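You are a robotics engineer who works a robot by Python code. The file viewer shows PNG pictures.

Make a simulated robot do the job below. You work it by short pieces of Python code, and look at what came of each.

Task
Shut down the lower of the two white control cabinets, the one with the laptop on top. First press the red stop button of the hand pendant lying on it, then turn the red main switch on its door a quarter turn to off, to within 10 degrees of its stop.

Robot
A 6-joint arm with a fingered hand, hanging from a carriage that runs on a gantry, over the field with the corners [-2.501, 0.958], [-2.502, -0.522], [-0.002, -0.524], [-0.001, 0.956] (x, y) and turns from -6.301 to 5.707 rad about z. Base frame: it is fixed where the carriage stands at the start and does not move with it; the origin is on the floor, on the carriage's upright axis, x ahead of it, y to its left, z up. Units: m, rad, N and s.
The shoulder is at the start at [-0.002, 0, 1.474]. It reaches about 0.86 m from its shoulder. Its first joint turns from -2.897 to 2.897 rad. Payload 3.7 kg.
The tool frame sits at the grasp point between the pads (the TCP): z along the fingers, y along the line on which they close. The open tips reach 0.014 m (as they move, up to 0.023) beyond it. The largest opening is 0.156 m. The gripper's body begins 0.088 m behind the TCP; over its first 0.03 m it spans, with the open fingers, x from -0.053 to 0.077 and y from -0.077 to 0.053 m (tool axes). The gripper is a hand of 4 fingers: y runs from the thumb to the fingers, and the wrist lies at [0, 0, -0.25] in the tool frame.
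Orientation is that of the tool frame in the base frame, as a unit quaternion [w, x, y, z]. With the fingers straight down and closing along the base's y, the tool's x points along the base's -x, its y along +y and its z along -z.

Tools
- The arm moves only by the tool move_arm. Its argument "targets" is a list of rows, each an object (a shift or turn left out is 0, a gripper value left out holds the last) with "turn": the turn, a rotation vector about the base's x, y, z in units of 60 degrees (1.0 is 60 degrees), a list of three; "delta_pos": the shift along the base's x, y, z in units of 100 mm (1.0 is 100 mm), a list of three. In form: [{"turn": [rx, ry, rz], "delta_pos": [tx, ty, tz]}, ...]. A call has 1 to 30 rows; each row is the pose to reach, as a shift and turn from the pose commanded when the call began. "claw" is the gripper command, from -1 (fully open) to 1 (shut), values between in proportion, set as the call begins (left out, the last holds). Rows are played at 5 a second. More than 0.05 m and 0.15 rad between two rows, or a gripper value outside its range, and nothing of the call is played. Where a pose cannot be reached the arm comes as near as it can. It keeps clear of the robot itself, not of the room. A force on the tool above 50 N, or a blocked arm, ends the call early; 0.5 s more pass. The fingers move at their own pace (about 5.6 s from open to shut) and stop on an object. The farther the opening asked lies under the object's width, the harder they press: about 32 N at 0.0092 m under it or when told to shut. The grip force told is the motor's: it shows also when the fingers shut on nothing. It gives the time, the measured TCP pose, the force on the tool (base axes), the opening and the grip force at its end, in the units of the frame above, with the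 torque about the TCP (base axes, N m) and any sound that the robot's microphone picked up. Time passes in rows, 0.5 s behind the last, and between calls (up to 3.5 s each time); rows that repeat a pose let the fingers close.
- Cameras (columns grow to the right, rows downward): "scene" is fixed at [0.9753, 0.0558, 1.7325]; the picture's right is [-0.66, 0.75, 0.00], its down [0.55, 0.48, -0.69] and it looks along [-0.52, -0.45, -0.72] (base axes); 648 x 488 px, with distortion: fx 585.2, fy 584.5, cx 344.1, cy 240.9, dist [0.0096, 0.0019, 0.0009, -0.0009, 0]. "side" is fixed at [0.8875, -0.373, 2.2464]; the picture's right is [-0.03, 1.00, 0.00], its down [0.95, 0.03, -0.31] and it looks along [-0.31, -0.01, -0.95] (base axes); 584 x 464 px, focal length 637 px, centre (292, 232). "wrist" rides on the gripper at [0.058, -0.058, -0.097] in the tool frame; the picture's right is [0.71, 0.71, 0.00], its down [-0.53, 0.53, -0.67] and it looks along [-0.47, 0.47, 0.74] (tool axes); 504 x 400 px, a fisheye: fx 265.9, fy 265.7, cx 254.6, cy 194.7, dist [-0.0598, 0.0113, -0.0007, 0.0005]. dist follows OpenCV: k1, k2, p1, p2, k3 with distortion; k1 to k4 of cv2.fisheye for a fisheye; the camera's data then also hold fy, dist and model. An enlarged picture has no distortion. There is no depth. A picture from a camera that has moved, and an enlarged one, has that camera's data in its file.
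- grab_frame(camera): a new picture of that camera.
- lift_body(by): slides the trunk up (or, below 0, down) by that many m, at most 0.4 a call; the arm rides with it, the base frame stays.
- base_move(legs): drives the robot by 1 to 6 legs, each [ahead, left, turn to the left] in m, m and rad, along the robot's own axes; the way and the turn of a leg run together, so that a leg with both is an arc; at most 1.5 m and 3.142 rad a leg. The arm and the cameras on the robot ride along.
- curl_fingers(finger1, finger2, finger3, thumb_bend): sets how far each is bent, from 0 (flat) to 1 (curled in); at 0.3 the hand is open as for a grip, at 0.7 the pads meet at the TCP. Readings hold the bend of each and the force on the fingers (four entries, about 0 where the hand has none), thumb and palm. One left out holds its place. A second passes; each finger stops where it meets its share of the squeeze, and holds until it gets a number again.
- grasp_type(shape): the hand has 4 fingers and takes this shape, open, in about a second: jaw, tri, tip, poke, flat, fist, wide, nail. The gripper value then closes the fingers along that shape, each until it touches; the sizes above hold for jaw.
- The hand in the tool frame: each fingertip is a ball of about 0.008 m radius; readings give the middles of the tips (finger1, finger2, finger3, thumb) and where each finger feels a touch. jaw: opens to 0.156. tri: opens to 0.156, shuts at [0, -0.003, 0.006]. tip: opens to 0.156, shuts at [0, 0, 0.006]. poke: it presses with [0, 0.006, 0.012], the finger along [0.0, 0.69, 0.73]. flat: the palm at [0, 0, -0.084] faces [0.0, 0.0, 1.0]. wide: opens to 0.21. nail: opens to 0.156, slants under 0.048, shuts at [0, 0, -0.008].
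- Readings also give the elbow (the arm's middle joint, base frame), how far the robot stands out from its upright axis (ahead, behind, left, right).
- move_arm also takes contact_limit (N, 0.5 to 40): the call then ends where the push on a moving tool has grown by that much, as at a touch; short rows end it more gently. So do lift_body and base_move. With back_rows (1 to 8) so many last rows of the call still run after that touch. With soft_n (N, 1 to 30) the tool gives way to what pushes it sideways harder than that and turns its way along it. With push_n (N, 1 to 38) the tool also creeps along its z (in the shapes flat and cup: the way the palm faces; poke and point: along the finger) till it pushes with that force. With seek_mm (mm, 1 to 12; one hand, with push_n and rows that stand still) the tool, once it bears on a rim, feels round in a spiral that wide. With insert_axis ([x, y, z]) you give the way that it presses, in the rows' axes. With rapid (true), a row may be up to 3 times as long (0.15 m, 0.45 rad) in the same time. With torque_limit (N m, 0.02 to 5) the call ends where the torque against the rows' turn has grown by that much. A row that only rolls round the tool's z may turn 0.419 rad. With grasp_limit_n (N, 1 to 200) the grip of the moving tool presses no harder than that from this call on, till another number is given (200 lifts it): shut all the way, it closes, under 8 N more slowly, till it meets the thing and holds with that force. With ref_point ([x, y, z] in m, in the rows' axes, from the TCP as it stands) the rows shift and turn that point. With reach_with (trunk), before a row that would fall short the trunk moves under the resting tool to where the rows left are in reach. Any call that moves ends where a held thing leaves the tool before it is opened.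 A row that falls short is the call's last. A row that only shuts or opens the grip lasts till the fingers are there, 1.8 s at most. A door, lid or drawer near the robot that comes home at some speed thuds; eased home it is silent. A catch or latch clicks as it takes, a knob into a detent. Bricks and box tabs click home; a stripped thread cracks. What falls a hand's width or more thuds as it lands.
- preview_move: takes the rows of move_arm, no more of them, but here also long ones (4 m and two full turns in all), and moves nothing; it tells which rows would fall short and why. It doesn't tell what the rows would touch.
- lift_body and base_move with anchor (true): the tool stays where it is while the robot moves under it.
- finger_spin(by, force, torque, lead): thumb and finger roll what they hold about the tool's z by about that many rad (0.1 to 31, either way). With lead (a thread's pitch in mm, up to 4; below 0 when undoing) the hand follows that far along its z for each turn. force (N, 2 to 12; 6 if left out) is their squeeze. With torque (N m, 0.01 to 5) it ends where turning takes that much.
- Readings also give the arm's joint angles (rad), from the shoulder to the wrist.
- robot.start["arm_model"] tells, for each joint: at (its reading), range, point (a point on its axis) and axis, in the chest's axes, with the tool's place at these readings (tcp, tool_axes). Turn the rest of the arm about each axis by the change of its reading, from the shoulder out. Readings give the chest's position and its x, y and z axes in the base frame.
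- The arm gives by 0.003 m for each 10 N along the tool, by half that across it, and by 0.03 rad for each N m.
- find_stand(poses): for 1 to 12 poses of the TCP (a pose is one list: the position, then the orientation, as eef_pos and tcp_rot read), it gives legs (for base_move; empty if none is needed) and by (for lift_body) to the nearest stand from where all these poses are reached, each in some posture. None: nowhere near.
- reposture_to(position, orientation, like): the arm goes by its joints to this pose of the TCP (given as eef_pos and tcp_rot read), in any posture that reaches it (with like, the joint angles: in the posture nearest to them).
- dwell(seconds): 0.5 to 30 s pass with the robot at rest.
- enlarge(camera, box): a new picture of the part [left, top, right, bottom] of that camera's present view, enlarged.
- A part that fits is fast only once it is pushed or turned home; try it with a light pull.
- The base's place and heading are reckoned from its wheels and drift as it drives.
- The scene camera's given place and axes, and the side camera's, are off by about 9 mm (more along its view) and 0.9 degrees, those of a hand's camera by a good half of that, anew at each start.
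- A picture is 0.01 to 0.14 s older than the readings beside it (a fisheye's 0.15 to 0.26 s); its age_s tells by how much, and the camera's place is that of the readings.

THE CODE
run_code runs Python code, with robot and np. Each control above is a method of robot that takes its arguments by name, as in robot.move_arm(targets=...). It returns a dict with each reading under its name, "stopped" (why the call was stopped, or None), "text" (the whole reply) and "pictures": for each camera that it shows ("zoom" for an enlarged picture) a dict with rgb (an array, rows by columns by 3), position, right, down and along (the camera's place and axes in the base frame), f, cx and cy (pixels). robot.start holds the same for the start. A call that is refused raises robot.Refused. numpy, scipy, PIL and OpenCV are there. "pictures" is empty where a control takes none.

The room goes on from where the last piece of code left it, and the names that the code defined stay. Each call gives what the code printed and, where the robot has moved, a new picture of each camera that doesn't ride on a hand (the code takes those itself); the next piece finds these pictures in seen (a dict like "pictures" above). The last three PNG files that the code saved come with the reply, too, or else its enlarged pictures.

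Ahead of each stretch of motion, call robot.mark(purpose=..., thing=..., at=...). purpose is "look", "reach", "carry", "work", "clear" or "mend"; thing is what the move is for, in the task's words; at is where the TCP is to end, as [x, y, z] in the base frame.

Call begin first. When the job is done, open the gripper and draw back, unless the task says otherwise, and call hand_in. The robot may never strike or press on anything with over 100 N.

Request:
begin()

```text
The code runs in /workdir/runs/start0.
clock: 0.0
eef_pos: [0.3789, -0.0962, 0.9879]
tcp_rot: [0.0, 0.0, 1.0, -0.001]
force: [0.8, -0.2, 0.0]
wrist_torque: [-0.01, 0.02, -0.02]
opening: 0.1559
gripper_force: 0.0
shape: jaw
bend: [0.3, 0.3, 0.3, 0.3]
finger forces: [0.0, 0.1, 0.0, 0.1, 0.1, 0.0]
fingertips: [[0.0859, 0.0004, 0.0059], [-0.0003, 0.0863, 0.0068], [-0.086, 0.0001, 0.0058], [-0.0003, -0.0856, 0.0057]]
joint angles: [0.248, 0.305, 0.0, 1.691, 0.0, -1.997, -1.82]
elbow: [0.1314, -0.0319, 1.1611]
trunk travel left (down, up): [-0.541, 0.138]
robot x, y, heading: [-0.0022, -0.0045, -0.0]
stands out: [0.475, 0.094, 0.094, 0.191]
chest position: [-0.0008, 0.0009, 1.4735]
chest axes: [[1.0, 0.0, 0.0], [0.0, 1.0, 0.0], [0.0, 0.0, 1.0]]
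at 0 s; pictures: scene, side
```

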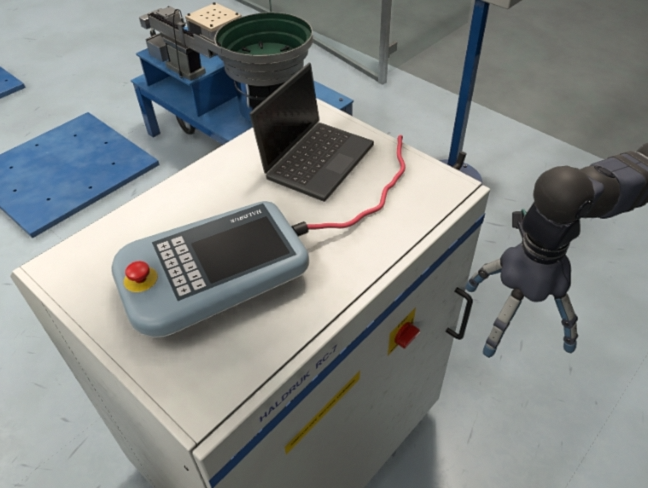

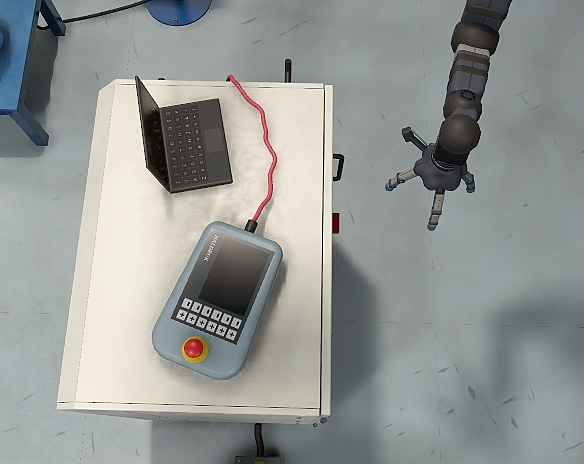

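```python
import json
s=robot.start
for k,v in s.items():
    if k not in('pictures','text'): print(k,v)
for c,p in s['pictures'].items():
    print(c,{k:v for k,v in p.items() if k!='rgb'})
z1=robot.enlarge(camera='scene',box=[365,295,445,365])
z2=robot.enlarge(camera='side',box=[300,185,380,255])
z3=robot.enlarge(camera='scene',box=[100,240,180,310])
for z in (z1,z2,z3):
    print({k:v for k,v in z['pictures']['zoom'].items() if k!='rgb'}, z['pictures']['zoom']['rgb'].shape)
```

```text
stopped None
clock 0.0
eef_pos [0.3789, -0.0962, 0.9879]
tcp_rot [0.0, 0.0, 1.0, -0.001]
force [0.8, -0.2, 0.0]
wrist_torque [-0.01, 0.02, -0.02]
opening 0.1559
gripper_force 0.0
shape jaw
bend [0.3, 0.3, 0.3, 0.3]
finger forces [0.0, 0.1, 0.0, 0.1, 0.1, 0.0]
fingertips [[0.0859, 0.0004, 0.0059], [-0.0003, 0.0863, 0.0068], [-0.086, 0.0001, 0.0058], [-0.0003, -0.0856, 0.0057]]
joint angles [0.248, 0.305, 0.0, 1.691, 0.0, -1.997, -1.82]
elbow [0.1314, -0.0319, 1.1611]
trunk travel left (down, up) [-0.541, 0.138]
robot x, y, heading [-0.0022, -0.0045, -0.0]
stands out [0.475, 0.094, 0.094, 0.191]
chest position [-0.0008, 0.0009, 1.4735]
chest axes [[1.0, 0.0, 0.0], [0.0, 1.0, 0.0], [0.0, 0.0, 1.0]]
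arm_model {'at': [0.24853, 0.30596, 0.0, 1.69087, 0.0, -1.99666, -1.81951], 'range': [[-2.86234, 2.86234], [-1.15192, 2.16421], [0.0, 0.0], [0.03491, 2.56563], [-1.46608, 1.46608], [-2.00713, 2.00713], [-3.00197, 3.00197]], 'point': [[0.0, 0.0, 0.0984], [0.0, 0.0, 0.0], [0.0297, -0.0075, -0.0971], [0.1315, -0.0334, -0.3131], [0.3154, -0.0801, -0.2655], [0.38, -0.0965, -0.2353], [0.38, -0.0965, -0.3053]], 'axis': [[0.0, 0.0, -1.0], [-0.246, -0.9693, 0.0], [0.0, 0.0, 0.0], [-0.246, -0.9693, 0.0], [0.4005, -0.1017, -0.9106], [-0.2461, -0.9692, 0.0], [0.0001, 0.0, -1.0]], 'slides': [False, False, False, False, False, False, False], 'tcp': [0.38, -0.0965, -0.4856], 'tool_axes': [[-1.0, 0.0, -0.0001], [0.0, 1.0, 0.0], [0.0001, 0.0, -1.0]]}
scene {'position': array([0.9753, 0.0558, 1.7325]), 'right': array([-0.6573,  0.7536,  0.    ]), 'down': array([ 0.545 ,  0.4754, -0.6906]), 'along': array([-0.5205, -0.4539, -0.7232]), 'f': 585.2, 'cx': 344.1, 'cy': 240.9, 'fy': 584.5, 'dist': array([ 0.0096,  0.0019,  0.0009, -0.0009,  0.    ]), 'model': 'radial', 'age_s': 0.077}
wrist {'position': array([ 0.3208, -0.1557,  1.0835]), 'right': array([-0.7061,  0.7081,  0.0021]), 'down': array([0.5267, 0.5232, 0.6699]), 'along': array([ 0.4732,  0.4742, -0.7425]), 'f': 265.9, 'cx': 254.6, 'cy': 194.7, 'fy': 265.7, 'dist': array([-0.0598,  0.0113, -0.0007,  0.0005]), 'model': 'fisheye', 'age_s': 0.172}
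side {'position': array([ 0.8875, -0.373 ,  2.2464]), 'right': array([-0.0297,  0.9996,  0.    ]), 'down': array([ 0.9516,  0.0283, -0.306 ]), 'along': array([-0.3058, -0.0091, -0.952 ]), 'f': 637.4, 'cx': 292.0, 'cy': 232.0, 'age_s': 0.059}
{'position': array([0.9753, 0.0558, 1.7325]), 'right': array([-0.6573,  0.7536,  0.    ]), 'down': array([ 0.545 ,  0.4754, -0.6906]), 'along': array([-0.5205, -0.4539, -0.7232]), 'f': 4076.1, 'cx': -100.2, 'cy': -377.3, 'age_s': 0.077} (488, 648, 3)
{'position': array([ 0.8875, -0.373 ,  2.2464]), 'right': array([-0.0297,  0.9996,  0.    ]), 'down': array([ 0.9516,  0.0283, -0.306 ]), 'along': array([-0.3058, -0.0091, -0.952 ]), 'f': 4225.1, 'cx': -26.2, 'cy': 311.5, 'age_s': 0.059} (464, 584, 3)
{'position': array([0.9753, 0.0558, 1.7325]), 'right': array([-0.6573,  0.7536,  0.    ]), 'down': array([ 0.545 ,  0.4754, -0.6906]), 'along': array([-0.5205, -0.4539, -0.7232]), 'f': 4076.1, 'cx': 1742.2, 'cy': 7.0, 'age_s': 0.077} (488, 648, 3)
at 0 s; pictures: 002_zoom.png, 003_zoom.png, 004_zoom.png
```

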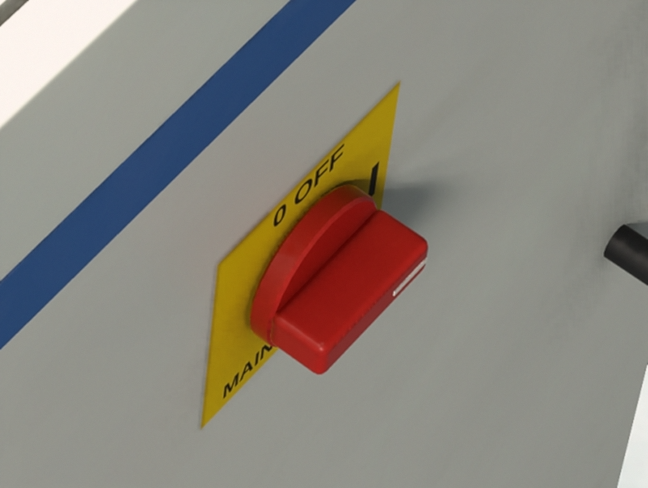

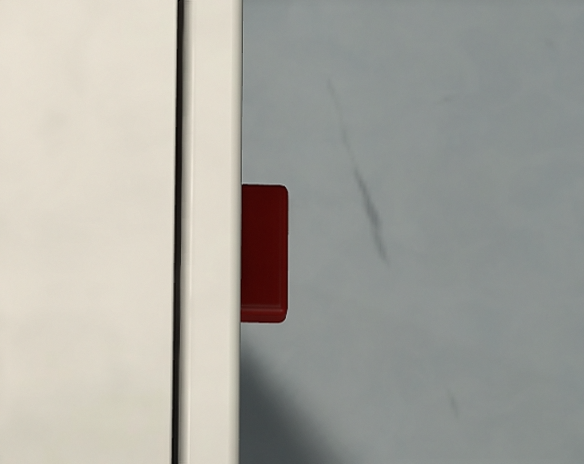

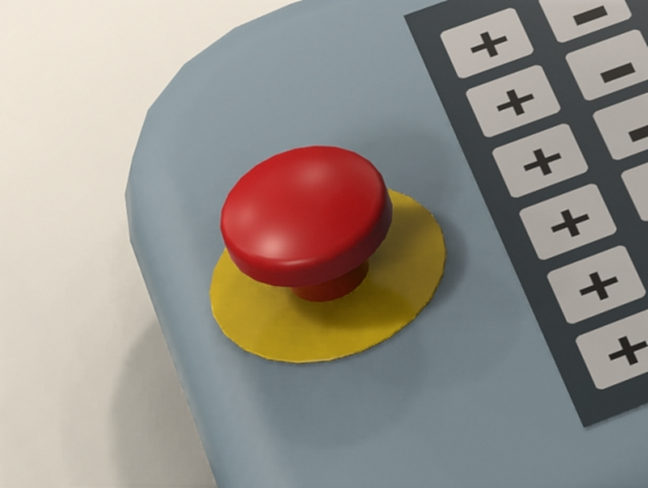

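```python
import cv2
from PIL import Image
w=robot.grab_frame(camera='wrist')['pictures']['wrist']
Image.fromarray(w['rgb']).resize((1008,800),Image.LANCZOS).save('w0.png')
z4=robot.enlarge(camera='side',box=[155,315,235,385])
Image.fromarray(z4['pictures']['zoom']['rgb']).save('z4.png')
print({k:v for k,v in z4['pictures']['zoom'].items() if k!='rgb'})
Image.fromarray(s['pictures']['scene']['rgb']).resize((1296,976),Image.LANCZOS).save('s0.png')
```

```text
{'position': array([ 0.8875, -0.373 ,  2.2464]), 'right': array([-0.0297,  0.9996,  0.    ]), 'down': array([ 0.9516,  0.0283, -0.306 ]), 'along': array([-0.3058, -0.0091, -0.952 ]), 'f': 4225.1, 'cx': 935.0, 'cy': -550.2, 'age_s': 0.059}
at 0 s; pictures: w0.png, z4.png, s0.png
```

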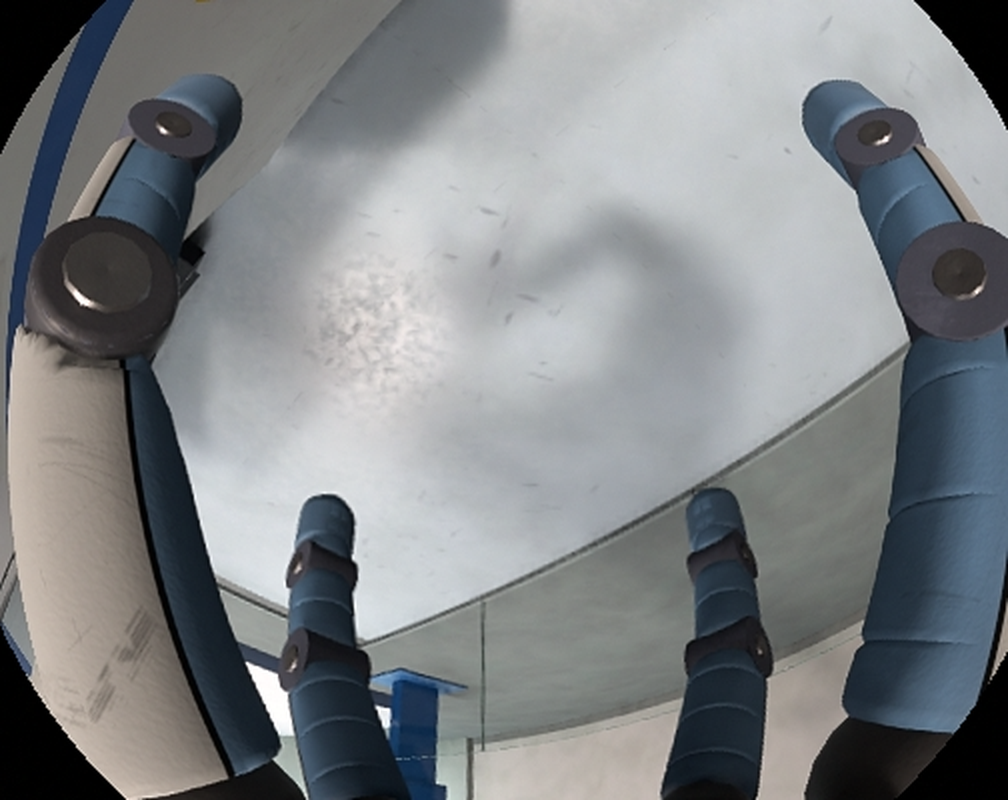

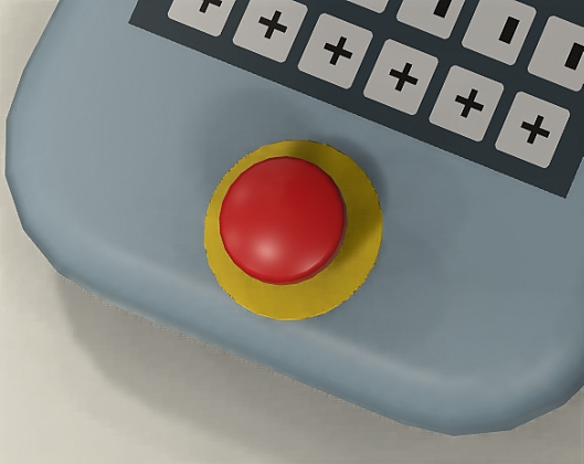

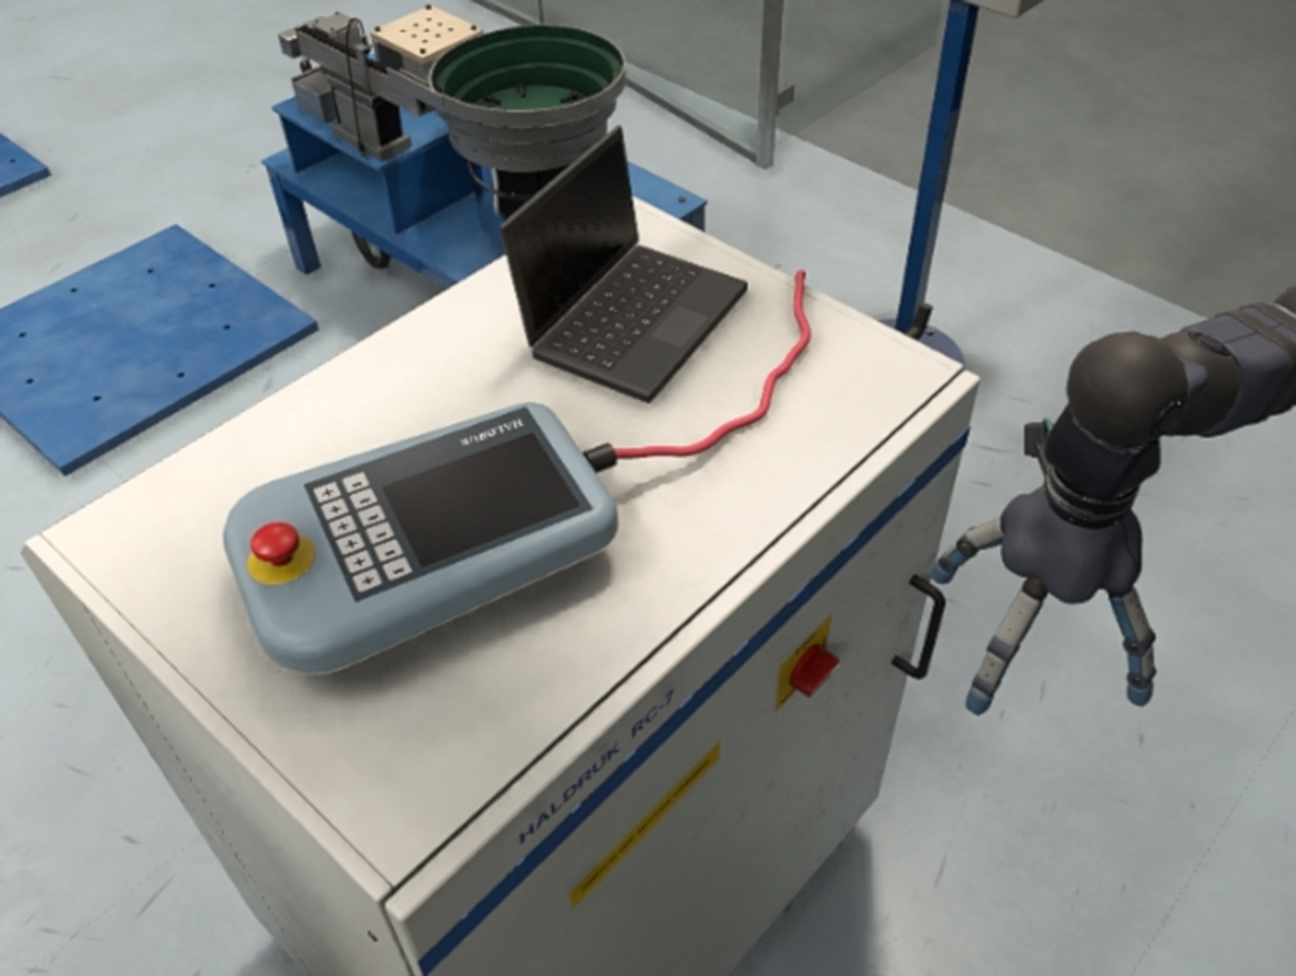

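```python
from scipy.spatial.transform import Rotation as Rot
def ray(p,u,v):
    fy=p.get('fy',p['f'])
    K=np.array([[p['f'],0,p['cx']],[0,fy,p['cy']],[0,0,1.]])
    m=p.get('model')
    pt=np.array([[[u,v]]],float)
    if m=='fisheye': x,y=cv2.fisheye.undistortPoints(pt,K,np.array(p['dist'],float))[0,0]
    elif m=='radial': x,y=cv2.undistortPoints(pt,K,np.array(p['dist'],float))[0,0]
    else: x,y=(u-p['cx'])/p['f'],(v-p['cy'])/fy
    d=x*np.array(p['right'])+y*np.array(p['down'])+np.array(p['along'])
    return np.array(p['position'],float),d/np.linalg.norm(d)
def tri(rays):
    A=np.zeros((3,3));b=np.zeros(3)
    for o,d in rays:
        M=np.eye(3)-np.outer(d,d);A+=M;b+=M@o
    X=np.linalg.solve(A,b)
    return X,[float(np.linalg.norm(np.cross(X-o,d))) for o,d in rays]
def Z(z): return z['pictures']['zoom']
np.set_printoptions(precision=4,suppress=True)
print('btn',tri([ray(Z(z3),305,200),ray(Z(z4),282,219)]))
print('yellow',tri([ray(Z(z3),328,273),ray(Z(z4),293,230)]))
print('key',tri([ray(Z(z3),489,43),ray(Z(z4),210,2)]))
print('key',tri([ray(Z(z3),628,350),ray(Z(z4),535,129)]))
print('sw',tri([ray(Z(z1),324,348),ray(Z(z2),287,307)]))
print('sw',tri([ray(Z(z1),427,241),ray(Z(z2),287,186)]))
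z5=robot.enlarge(camera='scene',box=[455,260,595,365])
z6=robot.enlarge(camera='side',box=[375,145,490,240])
```

```text
btn (array([ 0.7402, -0.5596,  1.0646]), [0.002842046579501426, 0.00284204657950114])
yellow (array([ 0.7405, -0.5602,  1.0402]), [0.0033298414490203925, 0.003329841449020487])
key (array([ 0.676 , -0.5885,  1.0423]), [0.002586704452559432, 0.0025867044525595432])
key (array([ 0.71  , -0.4937,  1.039 ]), [0.0035371882601106584, 0.0035371882601108007])
sw (array([ 0.4111, -0.2741,  0.7685]), [0.0038029182642720346, 0.0038029182642719175])
sw (array([ 0.3631, -0.2741,  0.7679]), [0.0031432238371269265, 0.003143223837127054])
at 0 s; pictures: 007_zoom.png, 008_zoom.png
```

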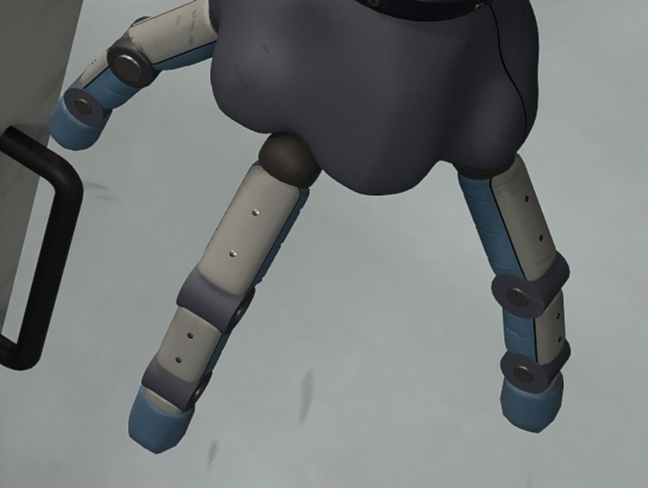

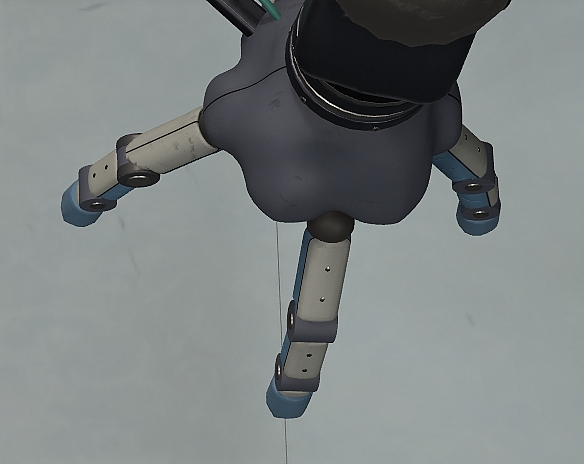

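```python
def proj(p,X):
    X=np.atleast_2d(np.array(X,float))-np.array(p['position'])
    c=np.stack([X@p['right'],X@p['down'],X@p['along']],1)
    fy=p.get('fy',p['f'])
    K=np.array([[p['f'],0,p['cx']],[0,fy,p['cy']],[0,0,1.]])
    m=p.get('model')
    if m=='fisheye': return cv2.fisheye.projectPoints(c[None],np.zeros(3),np.zeros(3),K,np.array(p['dist'],float))[0][0]
    return cv2.projectPoints(c,np.zeros(3),np.zeros(3),K,np.array(p['dist'],float) if m=='radial' else None)[0][:,0]
def Rq(q): return Rot.from_quat([q[1],q[2],q[3],q[0]])
def qR(R):
    q=R.as_quat(); return [float(q[3]),float(q[0]),float(q[1]),float(q[2])]
def tips(r): return np.array(r['eef_pos'])+Rq(r['tcp_rot']).apply(np.array(r['fingertips']))
T=tips(s);print(T)
for n,z in (('a',z5),('b',z6)):
    p=Z(z);im=p['rgb'].copy();uv=proj(p,T);print(uv)
    for X,(u,v) in zip(T,uv):
        r=p['f']*0.008/((X-p['position'])@p['along'])
        cv2.circle(im,(int(u),int(v)),int(r),(255,0,0),1)
    Image.fromarray(im).save(n+'.png')
print(tri([ray(Z(z5),75,128),ray(Z(z6),80,208)]),tri([ray(Z(z5),157,428),ray(Z(z6),288,399)]),tri([ray(Z(z5),532,407),ray(Z(z6),478,217)]))
sc=s['pictures']['scene'];sd=s['pictures']['side']
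print('corner',tri([ray(sc,388/2,893/2),ray(sd,321,414)]),tri([ray(sc,964/2,368/2),ray(sd,324,85)]),tri([ray(sc,24/2,545/2),ray(sd,57,408)]))
```

```text
[[ 0.293  -0.0958  0.982 ]
 [ 0.3792 -0.0099  0.9809]
 [ 0.4649 -0.0961  0.9821]
 [ 0.3792 -0.1818  0.9824]]
[[423.7117 120.8017]
 [536.6343 412.1728]
 [169.3147 430.9825]
 [ 86.7752 138.6064]]
[[269.2888  40.0102]
 [473.2003 227.1424]
 [282.9033 407.5017]
 [ 78.8762 214.9961]]
(array([ 0.3811, -0.184 ,  0.9898]), [0.002491951347430155, 0.0024919513474302704]) (array([ 0.4655, -0.097 ,  0.986 ]), [0.0036714712156957745, 0.00367147121569586]) (array([ 0.3774, -0.0101,  0.9831]), [0.0026226932557744252, 0.0026226932557743875])
corner (array([ 0.8466, -0.3193,  0.9769]), [0.0024070478434328347, 0.0024070478434326543]) (array([ 0.1205, -0.3227,  0.9629]), [2.949083716727959e-05, 2.94908371673311e-05]) (array([ 0.8479, -0.8416,  0.9335]), [0.0011109406226446242, 0.0011109406226445882])
at 0 s; pictures: a.png, b.png
```

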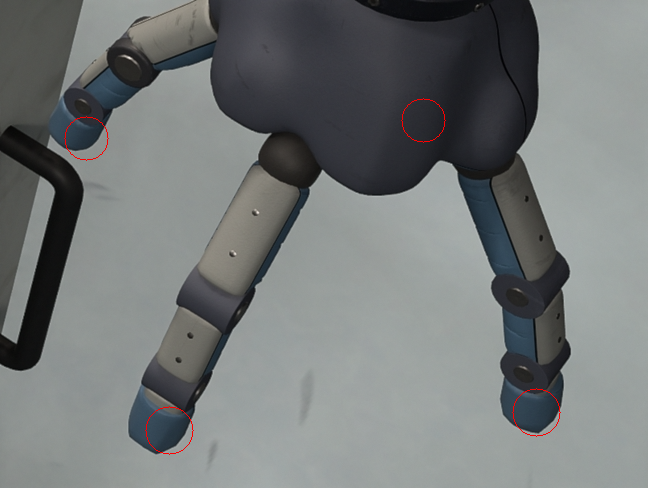

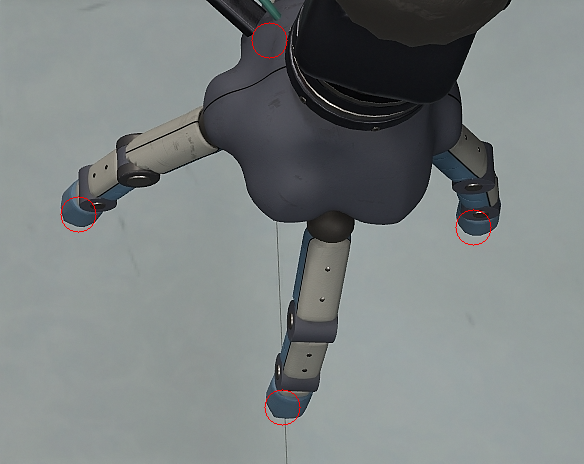

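```python
from scipy.optimize import least_squares
AM=s['arm_model'];q0=np.array(AM['at']);RG=np.array(AM['range']);PT=np.array(AM['point']);AX=np.array(AM['axis'])
def fk(q,chest,head=0):
    R=Rot.from_rotvec([0,0,head]).as_matrix();t=np.array(chest,float);pts=[]
    for i in range(7):
        pts.append(R@PT[i]+t)
        if i==2: continue
        Ri=Rot.from_rotvec(AX[i]/np.linalg.norm(AX[i])*(q[i]-q0[i])).as_matrix()
        t=R@(PT[i]-Ri@PT[i])+t;R=R@Ri
    return R@np.array(AM['tcp'])+t,Rot.from_matrix(R@np.array(AM['tool_axes']).T),np.array(pts)
idx=[0,1,3,4,5,6]
def ik(p,R,chest,qi,head=0):
    def full(x):
        q=np.zeros(7);q[idx]=x;return q
    def res(x):
        P,RR,_=fk(full(x),chest,head);return np.r_[P-p,0.3*(RR*R.inv()).as_rotvec()]
    x0=np.clip(np.array(qi)[idx],RG[idx,0]+1e-4,RG[idx,1]-1e-4)
    o=least_squares(res,x0,bounds=(RG[idx,0],RG[idx,1]))
    return full(o.x),np.linalg.norm(o.fun)
def Rpress(tilt,az,roll=0):
    h=np.array([np.cos(az),np.sin(az),0]);zz=np.array([0,0,1.])
    z=np.sin(tilt)*h-np.cos(tilt)*zz;y=-np.cos(tilt)*h-np.sin(tilt)*zz
    return Rot.from_matrix(np.stack([np.cross(y,z),y,z],1))*Rot.from_rotvec([0,0,roll])
B=np.array([0.740,-0.560,1.062])
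for by in(-0.4,-0.45,-0.52):
  for cz in (1.474,1.40,1.33):
    for tilt in (43,50):
      for az in(-15,-25):
        q,e=ik(B,Rpress(np.radians(tilt),np.radians(az)),[0,by,cz],[0,1,0.6,0,-0.5,-2.8])
        print(by,cz,tilt,az,q.round(2),round(e,4),fk(q,[0,by,cz])[2][3].round(2))
print('laptop',tri([ray(sc,618/2,127/2),ray(sd,137,76)]),tri([ray(sc,502/2,224/2),ray(sd,146,166)]))
print('handle',tri([ray(sc,940/2,596/2),ray(sd,342,157)]))
print(robot.find_stand(poses=[list(B)+qR(Rpress(np.radians(43),np.radians(-20))),list(B+[0,0,.06])+qR(Rpress(np.radians(43),np.radians(-20)))])['text'])
```

```text
Traceback (most recent call last):
  File "code5", line 30, in <module>
    q,e=ik(B,Rpress(np.radians(tilt),np.radians(az)),[0,by,cz],[0,1,0.6,0,-0.5,-2.8])
        ~~^^^^^^^^^^^^^^^^^^^^^^^^^^^^^^^^^^^^^^^^^^^^^^^^^^^^^^^^^^^^^^^^^^^^^^^^^^^
  File "code5", line 18, in ik
    x0=np.clip(np.array(qi)[idx],RG[idx,0]+1e-4,RG[idx,1]-1e-4)
               ~~~~~~~~~~~~^^^^^
IndexError: index 6 is out of bounds for axis 0 with size 6
at 0 s; pictures: none, as the robot has not moved
```

```python
for by in(-0.4,-0.45,-0.52):
  for cz in (1.474,1.40,1.33):
    for tilt in (43,50):
      for az in(-15,-25):
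        q,e=ik(B,Rpress(np.radians(tilt),np.radians(az)),[0,by,cz],[0,1,0,0.6,0,-0.5,-2.8])
        print(by,cz,tilt,az,q.round(2),round(e,4),fk(q,[0,by,cz])[2][3].round(2))
print('laptop',tri([ray(sc,618/2,127/2),ray(sd,137,76)]),tri([ray(sc,502/2,224/2),ray(sd,146,166)]))
print('handle',tri([ray(sc,940/2,596/2),ray(sd,342,157)]))
print(robot.find_stand(poses=[list(B)+qR(Rpress(np.radians(43),np.radians(-20))),list(B+[0,0,.06])+qR(Rpress(np.radians(43),np.radians(-20)))])['text'])
```

```text
-0.4 1.474 43 -15 [ 0.21  1.08  0.    0.26 -0.01 -0.57 -3.  ] 0.0376 [ 0.31 -0.47  1.34]
-0.4 1.474 43 -25 [ 0.13  1.12  0.    0.15  0.21 -0.51 -3.  ] 0.0267 [ 0.32 -0.44  1.36]
-0.4 1.474 50 -15 [ 0.18  1.13  0.    0.05  0.06 -0.29 -3.  ] 0.0343 [ 0.32 -0.46  1.36]
-0.4 1.474 50 -25 [ 0.11  1.09  0.    0.13  0.25 -0.35 -3.  ] 0.0181 [ 0.32 -0.44  1.35]
-0.4 1.4 43 -15 [ 0.24  1.05  0.    0.6  -0.09 -0.89 -3.  ] 0.0277 [ 0.3  -0.47  1.26]
-0.4 1.4 43 -25 [ 0.13  1.29  0.    0.03  0.23 -0.58 -3.  ] 0.0143 [ 0.33 -0.44  1.34]
-0.4 1.4 50 -15 [ 0.24  0.93  0.    0.77 -0.09 -0.83 -3.  ] 0.0295 [ 0.28 -0.47  1.23]
-0.4 1.4 50 -25 [ 0.1   1.25  0.    0.03  0.27 -0.43 -3.  ] 0.0126 [ 0.33 -0.43  1.33]
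-0.4 1.33 43 -15 [ 0.24  1.1   0.    0.76 -0.11 -1.1  -3.  ] 0.0211 [ 0.31 -0.48  1.21]
-0.4 1.33 43 -25 [ 0.14  1.41  0.    0.03  0.22 -0.71 -3.  ] 0.0228 [ 0.34 -0.45  1.31]
-0.4 1.33 50 -15 [ 0.25  0.98  0.    0.94 -0.12 -1.04 -3.  ] 0.0233 [ 0.29 -0.47  1.17]
-0.4 1.33 50 -25 [ 0.19  1.05  0.    0.76  0.12 -0.96 -3.  ] 0.0444 [ 0.31 -0.46  1.19]
-0.45 1.474 43 -15 [ 0.1   1.16  0.    0.06  0.1  -0.45 -3.  ] 0.0262 [ 0.32 -0.48  1.37]
-0.45 1.474 43 -25 [ 0.04  1.1   0.    0.2   0.3  -0.55 -3.  ] 0.0217 [ 0.32 -0.46  1.35]
-0.45 1.474 50 -15 [ 0.08  1.13  0.    0.03  0.14 -0.29 -3.  ] 0.021 [ 0.32 -0.48  1.36]
-0.45 1.474 50 -25 [ 0.01  1.05  0.    0.22  0.33 -0.41 -3.  ] 0.0138 [ 0.31 -0.45  1.34]
-0.45 1.4 43 -15 [ 0.15  1.04  0.    0.61 -0.   -0.91 -3.  ] 0.0287 [ 0.31 -0.5   1.26]
-0.45 1.4 43 -25 [ 0.03  1.29  0.    0.03  0.32 -0.59 -3.  ] 0.0068 [ 0.34 -0.46  1.34]
-0.45 1.4 50 -15 [ 0.15  0.91  0.    0.81 -0.01 -0.86 -3.  ] 0.0327 [ 0.29 -0.49  1.22]
-0.45 1.4 50 -25 [ 0.    1.25  0.    0.03  0.37 -0.44 -3.  ] 0.0082 [ 0.33 -0.45  1.33]
-0.45 1.33 43 -15 [ 0.16  1.06  0.    0.83 -0.04 -1.15 -3.  ] 0.0272 [ 0.31 -0.5   1.2 ]
-0.45 1.33 43 -25 [ 0.03  1.41  0.    0.03  0.32 -0.71 -3.  ] 0.0211 [ 0.34 -0.46  1.31]
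-0.45 1.33 50 -15 [ 0.17  0.95  0.    1.   -0.05 -1.08 -3.  ] 0.0311 [ 0.29 -0.5   1.16]
-0.45 1.33 50 -25 [ 0.    1.37  0.    0.03  0.39 -0.57 -3.  ] 0.029 [ 0.34 -0.45  1.3 ]
-0.52 1.474 43 -15 [-0.03  1.15  0.    0.07  0.21 -0.47 -3.  ] 0.0142 [ 0.32 -0.51  1.37]
-0.52 1.474 43 -25 [-0.09  1.1   0.    0.21  0.39 -0.57 -2.97] 0.023 [ 0.32 -0.49  1.35]
-0.52 1.474 50 -15 [-0.05  1.13  0.    0.03  0.24 -0.3  -3.  ] 0.0057 [ 0.32 -0.5   1.36]
-0.52 1.474 50 -25 [-0.12  1.06  0.    0.22  0.44 -0.42 -2.96] 0.0165 [ 0.31 -0.48  1.34]
-0.52 1.4 43 -15 [-0.03  1.29  0.    0.03  0.22 -0.59 -3.  ] 0.0172 [ 0.34 -0.51  1.34]
-0.52 1.4 43 -25 [-0.11  1.27  0.    0.1   0.45 -0.63 -3.  ] 0.0045 [ 0.33 -0.48  1.33]
-0.52 1.4 50 -15 [-0.06  1.25  0.    0.03  0.28 -0.44 -3.  ] 0.0243 [ 0.33 -0.5   1.33]
-0.52 1.4 50 -25 [-0.13  1.25  0.    0.03  0.48 -0.46 -2.98] 0.0037 [ 0.33 -0.48  1.33]
-0.52 1.33 43 -15 [ 0.05  1.06  0.    0.83  0.07 -1.15 -3.  ] 0.0386 [ 0.31 -0.53  1.2 ]
-0.52 1.33 43 -25 [-0.11  1.41  0.    0.03  0.46 -0.71 -3.  ] 0.0155 [ 0.34 -0.48  1.31]
-0.52 1.33 50 -15 [ 0.05  0.94  0.    1.01  0.05 -1.09 -3.  ] 0.0444 [ 0.29 -0.54  1.16]
-0.52 1.33 50 -25 [-0.14  1.37  0.    0.03  0.53 -0.57 -3.  ] 0.0215 [ 0.34 -0.47  1.3 ]
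laptop (array([ 0.2092, -0.7048,  1.125 ]), [0.0012313587250378007, 0.0012313587250376815]) (array([ 0.4033, -0.6671,  1.1241]), [0.0005865315572741368, 0.0005865315572739538])
handle (array([ 0.1813, -0.2629,  0.7033]), [0.0016441893471849946, 0.0016441893471849601])
legs: None
by: None
at 0 s; pictures: scene, side
```

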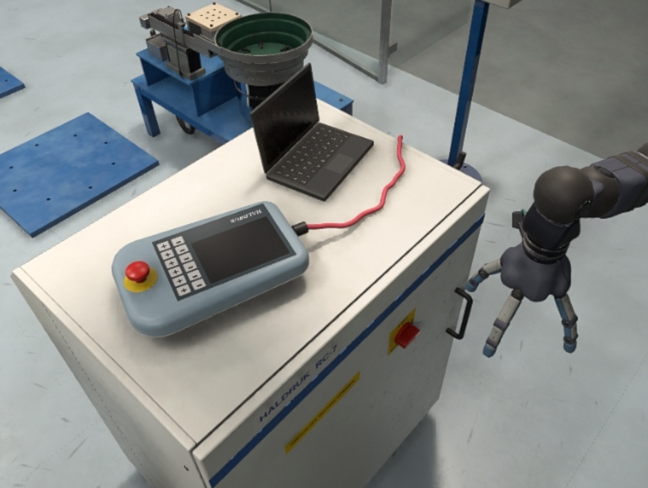

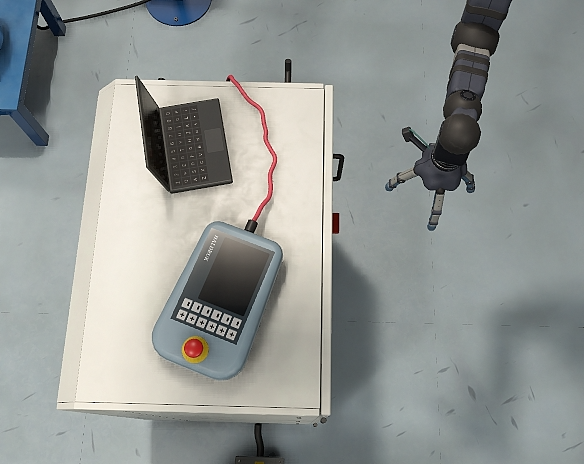

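```python
def show(r):
    for k in ('stopped','clock','eef_pos','tcp_rot','force','wrist_torque','opening','gripper_force','bend','finger forces','fingertips','joint angles','elbow','robot x, y, heading','chest position'):
        print(k,r.get(k))
    for k in r:
        if k not in s and k!='text': print('*',k,r[k])
robot.mark(purpose='reach',thing='red stop button of the hand pendant',at=[0.74,-0.56,1.09])
r=robot.grasp_type(shape='poke');show(r)
z5=robot.enlarge(camera='scene',box=[455,240,595,365])
z6=robot.enlarge(camera='side',box=[375,145,490,240])
w=robot.grab_frame(camera='wrist')['pictures']['wrist']
Image.fromarray(w['rgb']).resize((1008,800),Image.LANCZOS).save('w0.png')
Image.fromarray(Z(z5)['rgb']).save('a.png');Image.fromarray(Z(z6)['rgb']).save('b.png')
```

```text
stopped None
clock 1.6
eef_pos [0.3789, -0.0962, 0.988]
tcp_rot [0.0, 0.0, 1.0, -0.001]
force [0.6, 0.6, -0.3]
wrist_torque [-0.02, -0.01, -0.02]
opening 0.0001
gripper_force 0.2
bend [0.77, 0.76, 0.77, 0.92]
finger forces [0.0, 0.1, 0.0, 0.0, 0.1, 0.0]
fingertips [[0.0208, 0.0, -0.0307], [0.0004, 0.0215, -0.0296], [-0.0208, 0.0006, -0.0315], [-0.0002, 0.0032, 0.0051]]
joint angles [0.248, 0.305, 0.0, 1.691, 0.0, -1.997, -1.82]
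elbow [0.1314, -0.0319, 1.1611]
robot x, y, heading [-0.0022, -0.0045, -0.0]
chest position [-0.0008, 0.0009, 1.4735]
at 2 s; pictures: scene, side, w0.png, a.png, b.png
```

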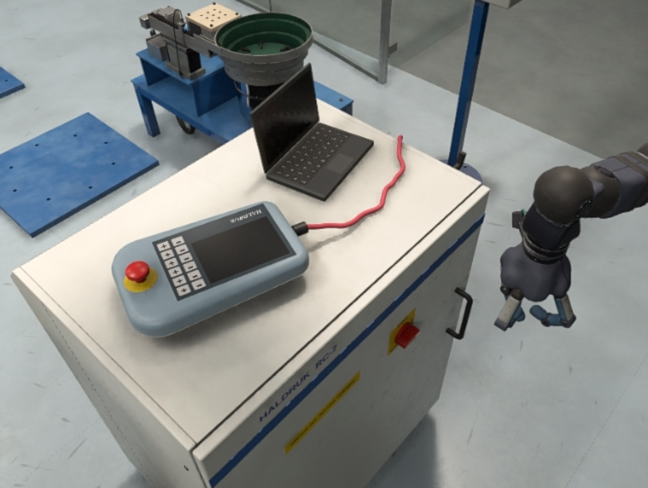

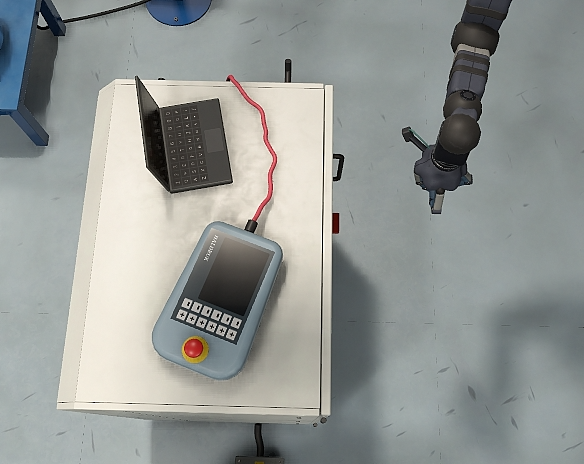

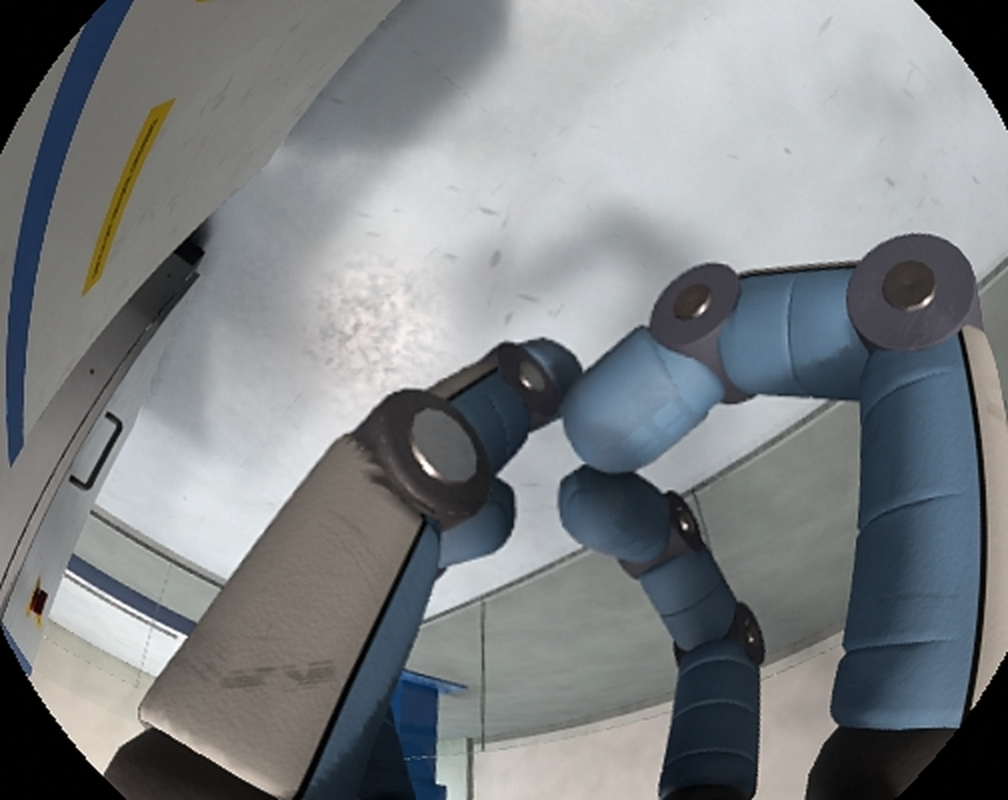

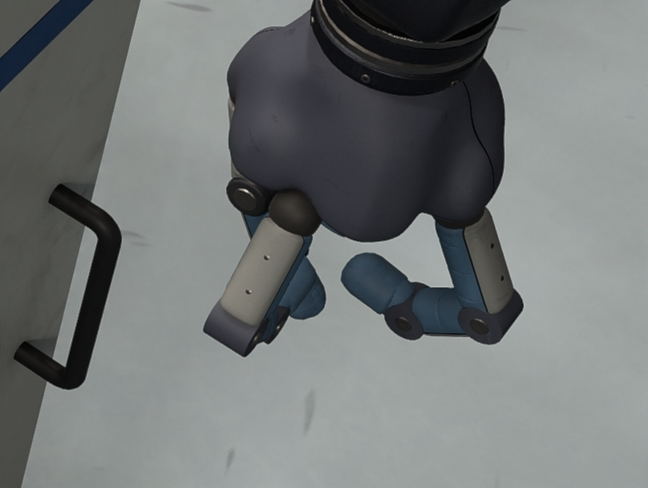

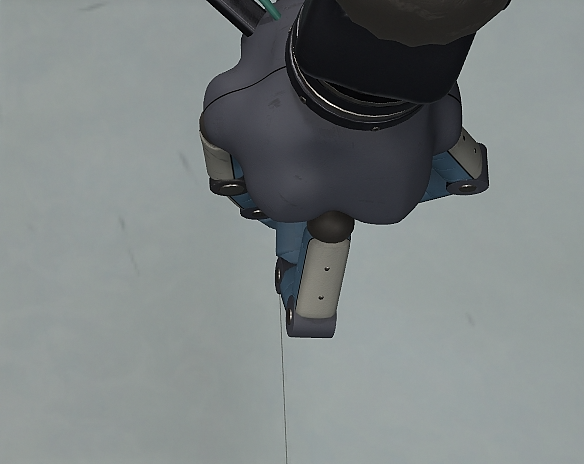

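```python
def totool(r,X): return Rq(r['tcp_rot']).inv().apply(np.array(X)-np.array(r['eef_pos']))
def onplane(rr,n,d):
    o,v=rr;n=np.array(n,float);return o+v*(d-o@n)/(v@n)
X,e=tri([ray(Z(z5),480,325),ray(Z(z6),465,186)]);print(totool(r,X),e)
for uv in((480,325),(403,320),(360,270),(480,343),(403,339)):
    print(uv,totool(r,onplane(ray(Z(z5),uv[0]+7,uv[1]+5),[1,0,0],0.3789+0.009)))
print(proj(Z(z5),tips(r)))
X,e=tri([ray(Z(z5),245,193),ray(Z(z6),228,186)]);print('thumb knuckle',totool(r,X),e)
for by in(-0.47,-0.515):
  for cz in (1.40,1.35,1.30):
    for tilt in (35,38,41):
        az=np.arctan2(B[1]-by,B[0])
        R=Rpress(np.radians(tilt),az,np.radians(45))
        P=B-R.apply([0,0.003,0.005])
        q,e=ik(P,R,[-0.001,by,cz],[0,1,0,0.6,0,-0.5,-2.4])
        dn=R.inv().apply([0,0,-1])
        print(by,cz,tilt,q.round(2),round(e,4),fk(q,[0,by,cz])[2][3].round(2),dn)
```

```text
[-0.0059  0.0662 -0.0474] [0.002610475815077277, 0.0026104758150772406]
(480, 325) [-0.009   0.0677 -0.0476]
(403, 320) [-0.009   0.0419 -0.027 ]
(360, 270) [-0.009   0.0203 -0.0398]
(480, 343) [-0.009   0.0704 -0.0386]
(403, 339) [-0.009   0.0447 -0.0171]
[[352.1141 216.1674]
 [375.4482 277.761 ]
 [301.3736 279.3962]
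 [312.9441 306.4246]]
thumb knuckle [-0.0087 -0.0326 -0.0474] [0.002172579048441786, 0.0021725790484418655]
-0.47 1.4 35 [ 0.12  1.26  0.    0.23 -0.   -0.87 -2.36] 0.0052 [ 0.33 -0.51  1.33] [0.4056 0.4056 0.8192]
-0.47 1.4 38 [ 0.12  1.16  0.    0.43 -0.   -0.92 -2.36] 0.0 [ 0.32 -0.51  1.3 ] [0.4353 0.4353 0.788 ]
-0.47 1.4 41 [ 0.12  1.06  0.    0.62 -0.   -0.96 -2.36] 0.0 [ 0.31 -0.51  1.26] [0.4639 0.4639 0.7547]
-0.47 1.35 35 [ 0.12  1.26  0.    0.41 -0.   -1.06 -2.36] 0.0 [ 0.33 -0.51  1.28] [0.4056 0.4056 0.8192]
-0.47 1.35 38 [ 0.12  1.15  0.    0.64 -0.01 -1.12 -2.35] 0.0 [ 0.32 -0.51  1.24] [0.4353 0.4353 0.788 ]
-0.47 1.35 41 [ 0.13  1.07  0.    0.77 -0.01 -1.12 -2.35] 0.0 [ 0.31 -0.51  1.22] [0.4639 0.4639 0.7547]
-0.47 1.3 35 [ 0.13  1.29  0.    0.53 -0.01 -1.21 -2.35] 0.0 [ 0.33 -0.51  1.24] [0.4056 0.4056 0.8192]
-0.47 1.3 38 [ 0.13  1.2   0.    0.71 -0.01 -1.25 -2.35] 0.0 [ 0.33 -0.51  1.21] [0.4353 0.4353 0.788 ]
-0.47 1.3 41 [ 0.13  1.13  0.    0.84 -0.01 -1.25 -2.35] 0.0 [ 0.32 -0.51  1.19] [0.4639 0.4639 0.7547]
-0.515 1.4 35 [ 0.06  1.26  0.    0.23 -0.   -0.88 -2.36] 0.0017 [ 0.33 -0.54  1.33] [0.4056 0.4056 0.8192]
-0.515 1.4 38 [ 0.06  1.11  0.    0.54 -0.   -0.98 -2.36] 0.0 [ 0.32 -0.54  1.28] [0.4353 0.4353 0.788 ]
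-0.515 1.4 41 [ 0.06  1.03  0.    0.68 -0.01 -0.99 -2.36] 0.0 [ 0.31 -0.54  1.25] [0.4639 0.4639 0.7547]
-0.515 1.35 35 [ 0.06  1.21  0.    0.53 -0.01 -1.13 -2.35] 0.0 [ 0.33 -0.54  1.26] [0.4056 0.4056 0.8192]
-0.515 1.35 38 [ 0.06  1.12  0.    0.7  -0.01 -1.15 -2.35] 0.0 [ 0.32 -0.54  1.23] [0.4353 0.4353 0.788 ]
-0.515 1.35 41 [ 0.07  1.05  0.    0.81 -0.01 -1.15 -2.35] 0.0 [ 0.31 -0.54  1.21] [0.4639 0.4639 0.7547]
-0.515 1.3 35 [ 0.07  1.25  0.    0.61 -0.01 -1.26 -2.35] 0.0 [ 0.33 -0.54  1.23] [0.4056 0.4056 0.8192]
-0.515 1.3 38 [ 0.07  1.17  0.    0.77 -0.01 -1.28 -2.35] 0.0 [ 0.33 -0.54  1.2 ] [0.4353 0.4353 0.788 ]
-0.515 1.3 41 [ 0.07  1.11  0.    0.88 -0.01 -1.27 -2.35] 0.0 [ 0.32 -0.54  1.18] [0.4639 0.4639 0.7547]
at 2 s; pictures: none, as the robot has not moved
```

```python
def rows_to(r,P,R=None,step=0.035,astep=0.11,ease=True):
    p0=np.array(r['eef_pos']);R0=Rq(r['tcp_rot'])
    d=np.array(P)-p0;rv=np.zeros(3) if R is None else (R*R0.inv()).as_rotvec()
    n=int(max(1,np.ceil(max(np.linalg.norm(d)/step,np.linalg.norm(rv)/astep))))
    ts=np.arange(1,n+1)/n
    if ease: ts=ts-0.3*np.sin(2*np.pi*ts)/(2*np.pi)
    return [{'delta_pos':list(d*t*10),'turn':list(rv*t/(np.pi/3))} for t in ts]
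by=-0.48
az=np.arctan2(B[1]-by,B[0]);Rp=Rpress(np.radians(43),az,np.radians(40))
tipoff=np.array([0,0.0032,0.0051])
P1=B+[0,-by,0.008+0.025+0.08]-Rp.apply(tipoff)
rows=rows_to(r,P1,Rp);print(P1,len(rows))
pv=robot.preview_move(targets=rows);print(pv['text'])
q=np.array(r['joint angles'])
for row in rows:
    q,e=ik(np.array(r['eef_pos'])+np.array(row['delta_pos'])/10,Rot.from_rotvec(np.array(row['turn'])*np.pi/3)*Rq(r['tcp_rot']),r['chest position'],q);print(q.round(2),round(e,4))
```

```text
[ 0.7381 -0.0819  1.1804] 12
would fall short: row 8, 9, 10, 11, 12 (row 8: the arm can't take that pose from this posture; short by 0.043 m and 0.105 rad; another posture of the arm reaches the last pose; with reach_with the robot looks for a place from which the rows are in reach)
fingertips at the last pose, as now bent (base frame): [[0.706, -0.095, 1.193], [0.707, -0.065, 1.19], [0.729, -0.064, 1.213], [0.74, -0.081, 1.176]]
[ 0.23  0.34  0.    1.68 -0.03 -1.98 -1.82] 0.0
[ 0.22  0.38  0.    1.66 -0.06 -1.95 -1.82] 0.0
[ 0.2   0.43  0.    1.63 -0.1  -1.91 -1.83] 0.0
[ 0.19  0.49  0.    1.59 -0.15 -1.86 -1.83] 0.0
[ 0.18  0.55  0.    1.53 -0.23 -1.79 -1.83] 0.0
[ 0.18  0.63  0.    1.45 -0.35 -1.71 -1.78] 0.0
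[ 0.23  0.75  0.    1.29 -0.8  -1.59 -1.46] 0.0016
[ 0.19  0.77  0.    1.28 -0.34 -1.52 -1.95] 0.0131
[ 0.06  0.84  0.    1.14  0.39 -1.37 -2.64] 0.0
[ 0.09  0.89  0.    1.06  0.16 -1.29 -2.49] 0.0
[ 0.1   0.95  0.    0.95  0.05 -1.19 -2.44] 0.0
[ 0.11  1.02  0.    0.82 -0.01 -1.09 -2.44] 0.0
at 2 s; pictures: scene, side
```

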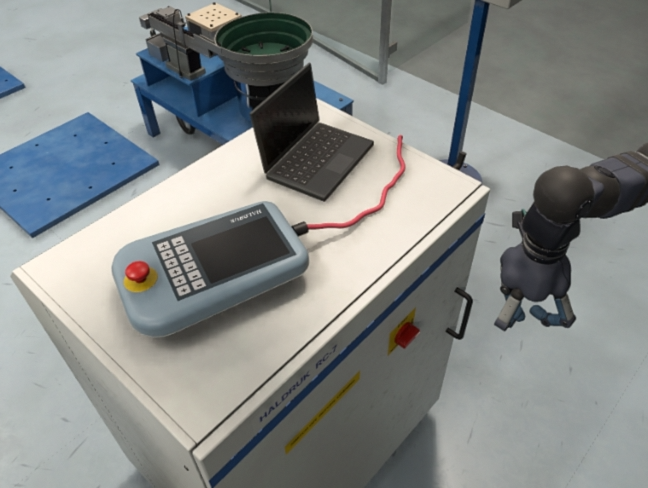

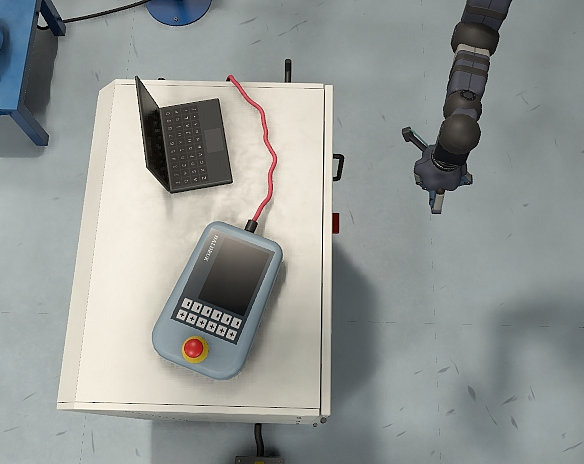

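```python
q1,e=ik(P1,Rp,r['chest position'],q)
robot.mark(purpose='reach',thing='red stop button of the hand pendant',at=[0.738,-0.562,1.10])
r=robot.reposture_to(position=list(map(float,P1)),orientation=qR(Rp),like=list(map(float,q1)));show(r)
if r['stopped'] is None and np.linalg.norm(np.array(r['eef_pos'])-P1)<0.01:
    r=robot.base_move(legs=[[0,by,0]]);show(r)
```

```text
stopped None
clock 3.6
eef_pos [0.7371, -0.0823, 1.1808]
tcp_rot [0.322, -0.348, 0.863, -0.173]
force [0.3, -0.3, 0.0]
wrist_torque [0.0, 0.01, 0.02]
opening 0.0001
gripper_force 0.1
bend [0.76, 0.76, 0.77, 0.91]
finger forces [0.0, 0.1, 0.0, 0.0, 0.0, 0.0]
fingertips [[0.0234, -0.0005, -0.032], [0.0005, 0.0226, -0.0317], [-0.023, 0.0001, -0.032], [-0.0005, 0.0001, 0.0068]]
joint angles [0.11, 1.026, 0.0, 0.812, -0.002, -1.091, -2.447]
elbow [0.3073, -0.034, 1.3266]
robot x, y, heading [-0.0022, -0.0045, -0.0]
chest position [-0.0008, 0.0009, 1.4735]
stopped None
clock 6.5
eef_pos [0.7385, -0.5545, 1.1805]
tcp_rot [0.323, -0.351, 0.862, -0.172]
force [0.3, -0.1, -0.5]
wrist_torque [0.01, -0.04, 0.02]
opening 0.0001
gripper_force 0.0
bend [0.76, 0.76, 0.77, 0.91]
finger forces [0.0, 0.0, 0.0, 0.0, 0.0, 0.0]
fingertips [[0.0234, -0.0005, -0.032], [0.0005, 0.0226, -0.0317], [-0.023, 0.0001, -0.032], [-0.0005, 0.0001, 0.0068]]
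joint angles [0.11, 1.025, 0.0, 0.815, -0.003, -1.089, -2.445]
elbow [0.3068, -0.5091, 1.3272]
robot x, y, heading [-0.0015, -0.4765, 0.001]
chest position [-0.001, -0.4782, 1.4753]
at 6 s; pictures: scene, side
```

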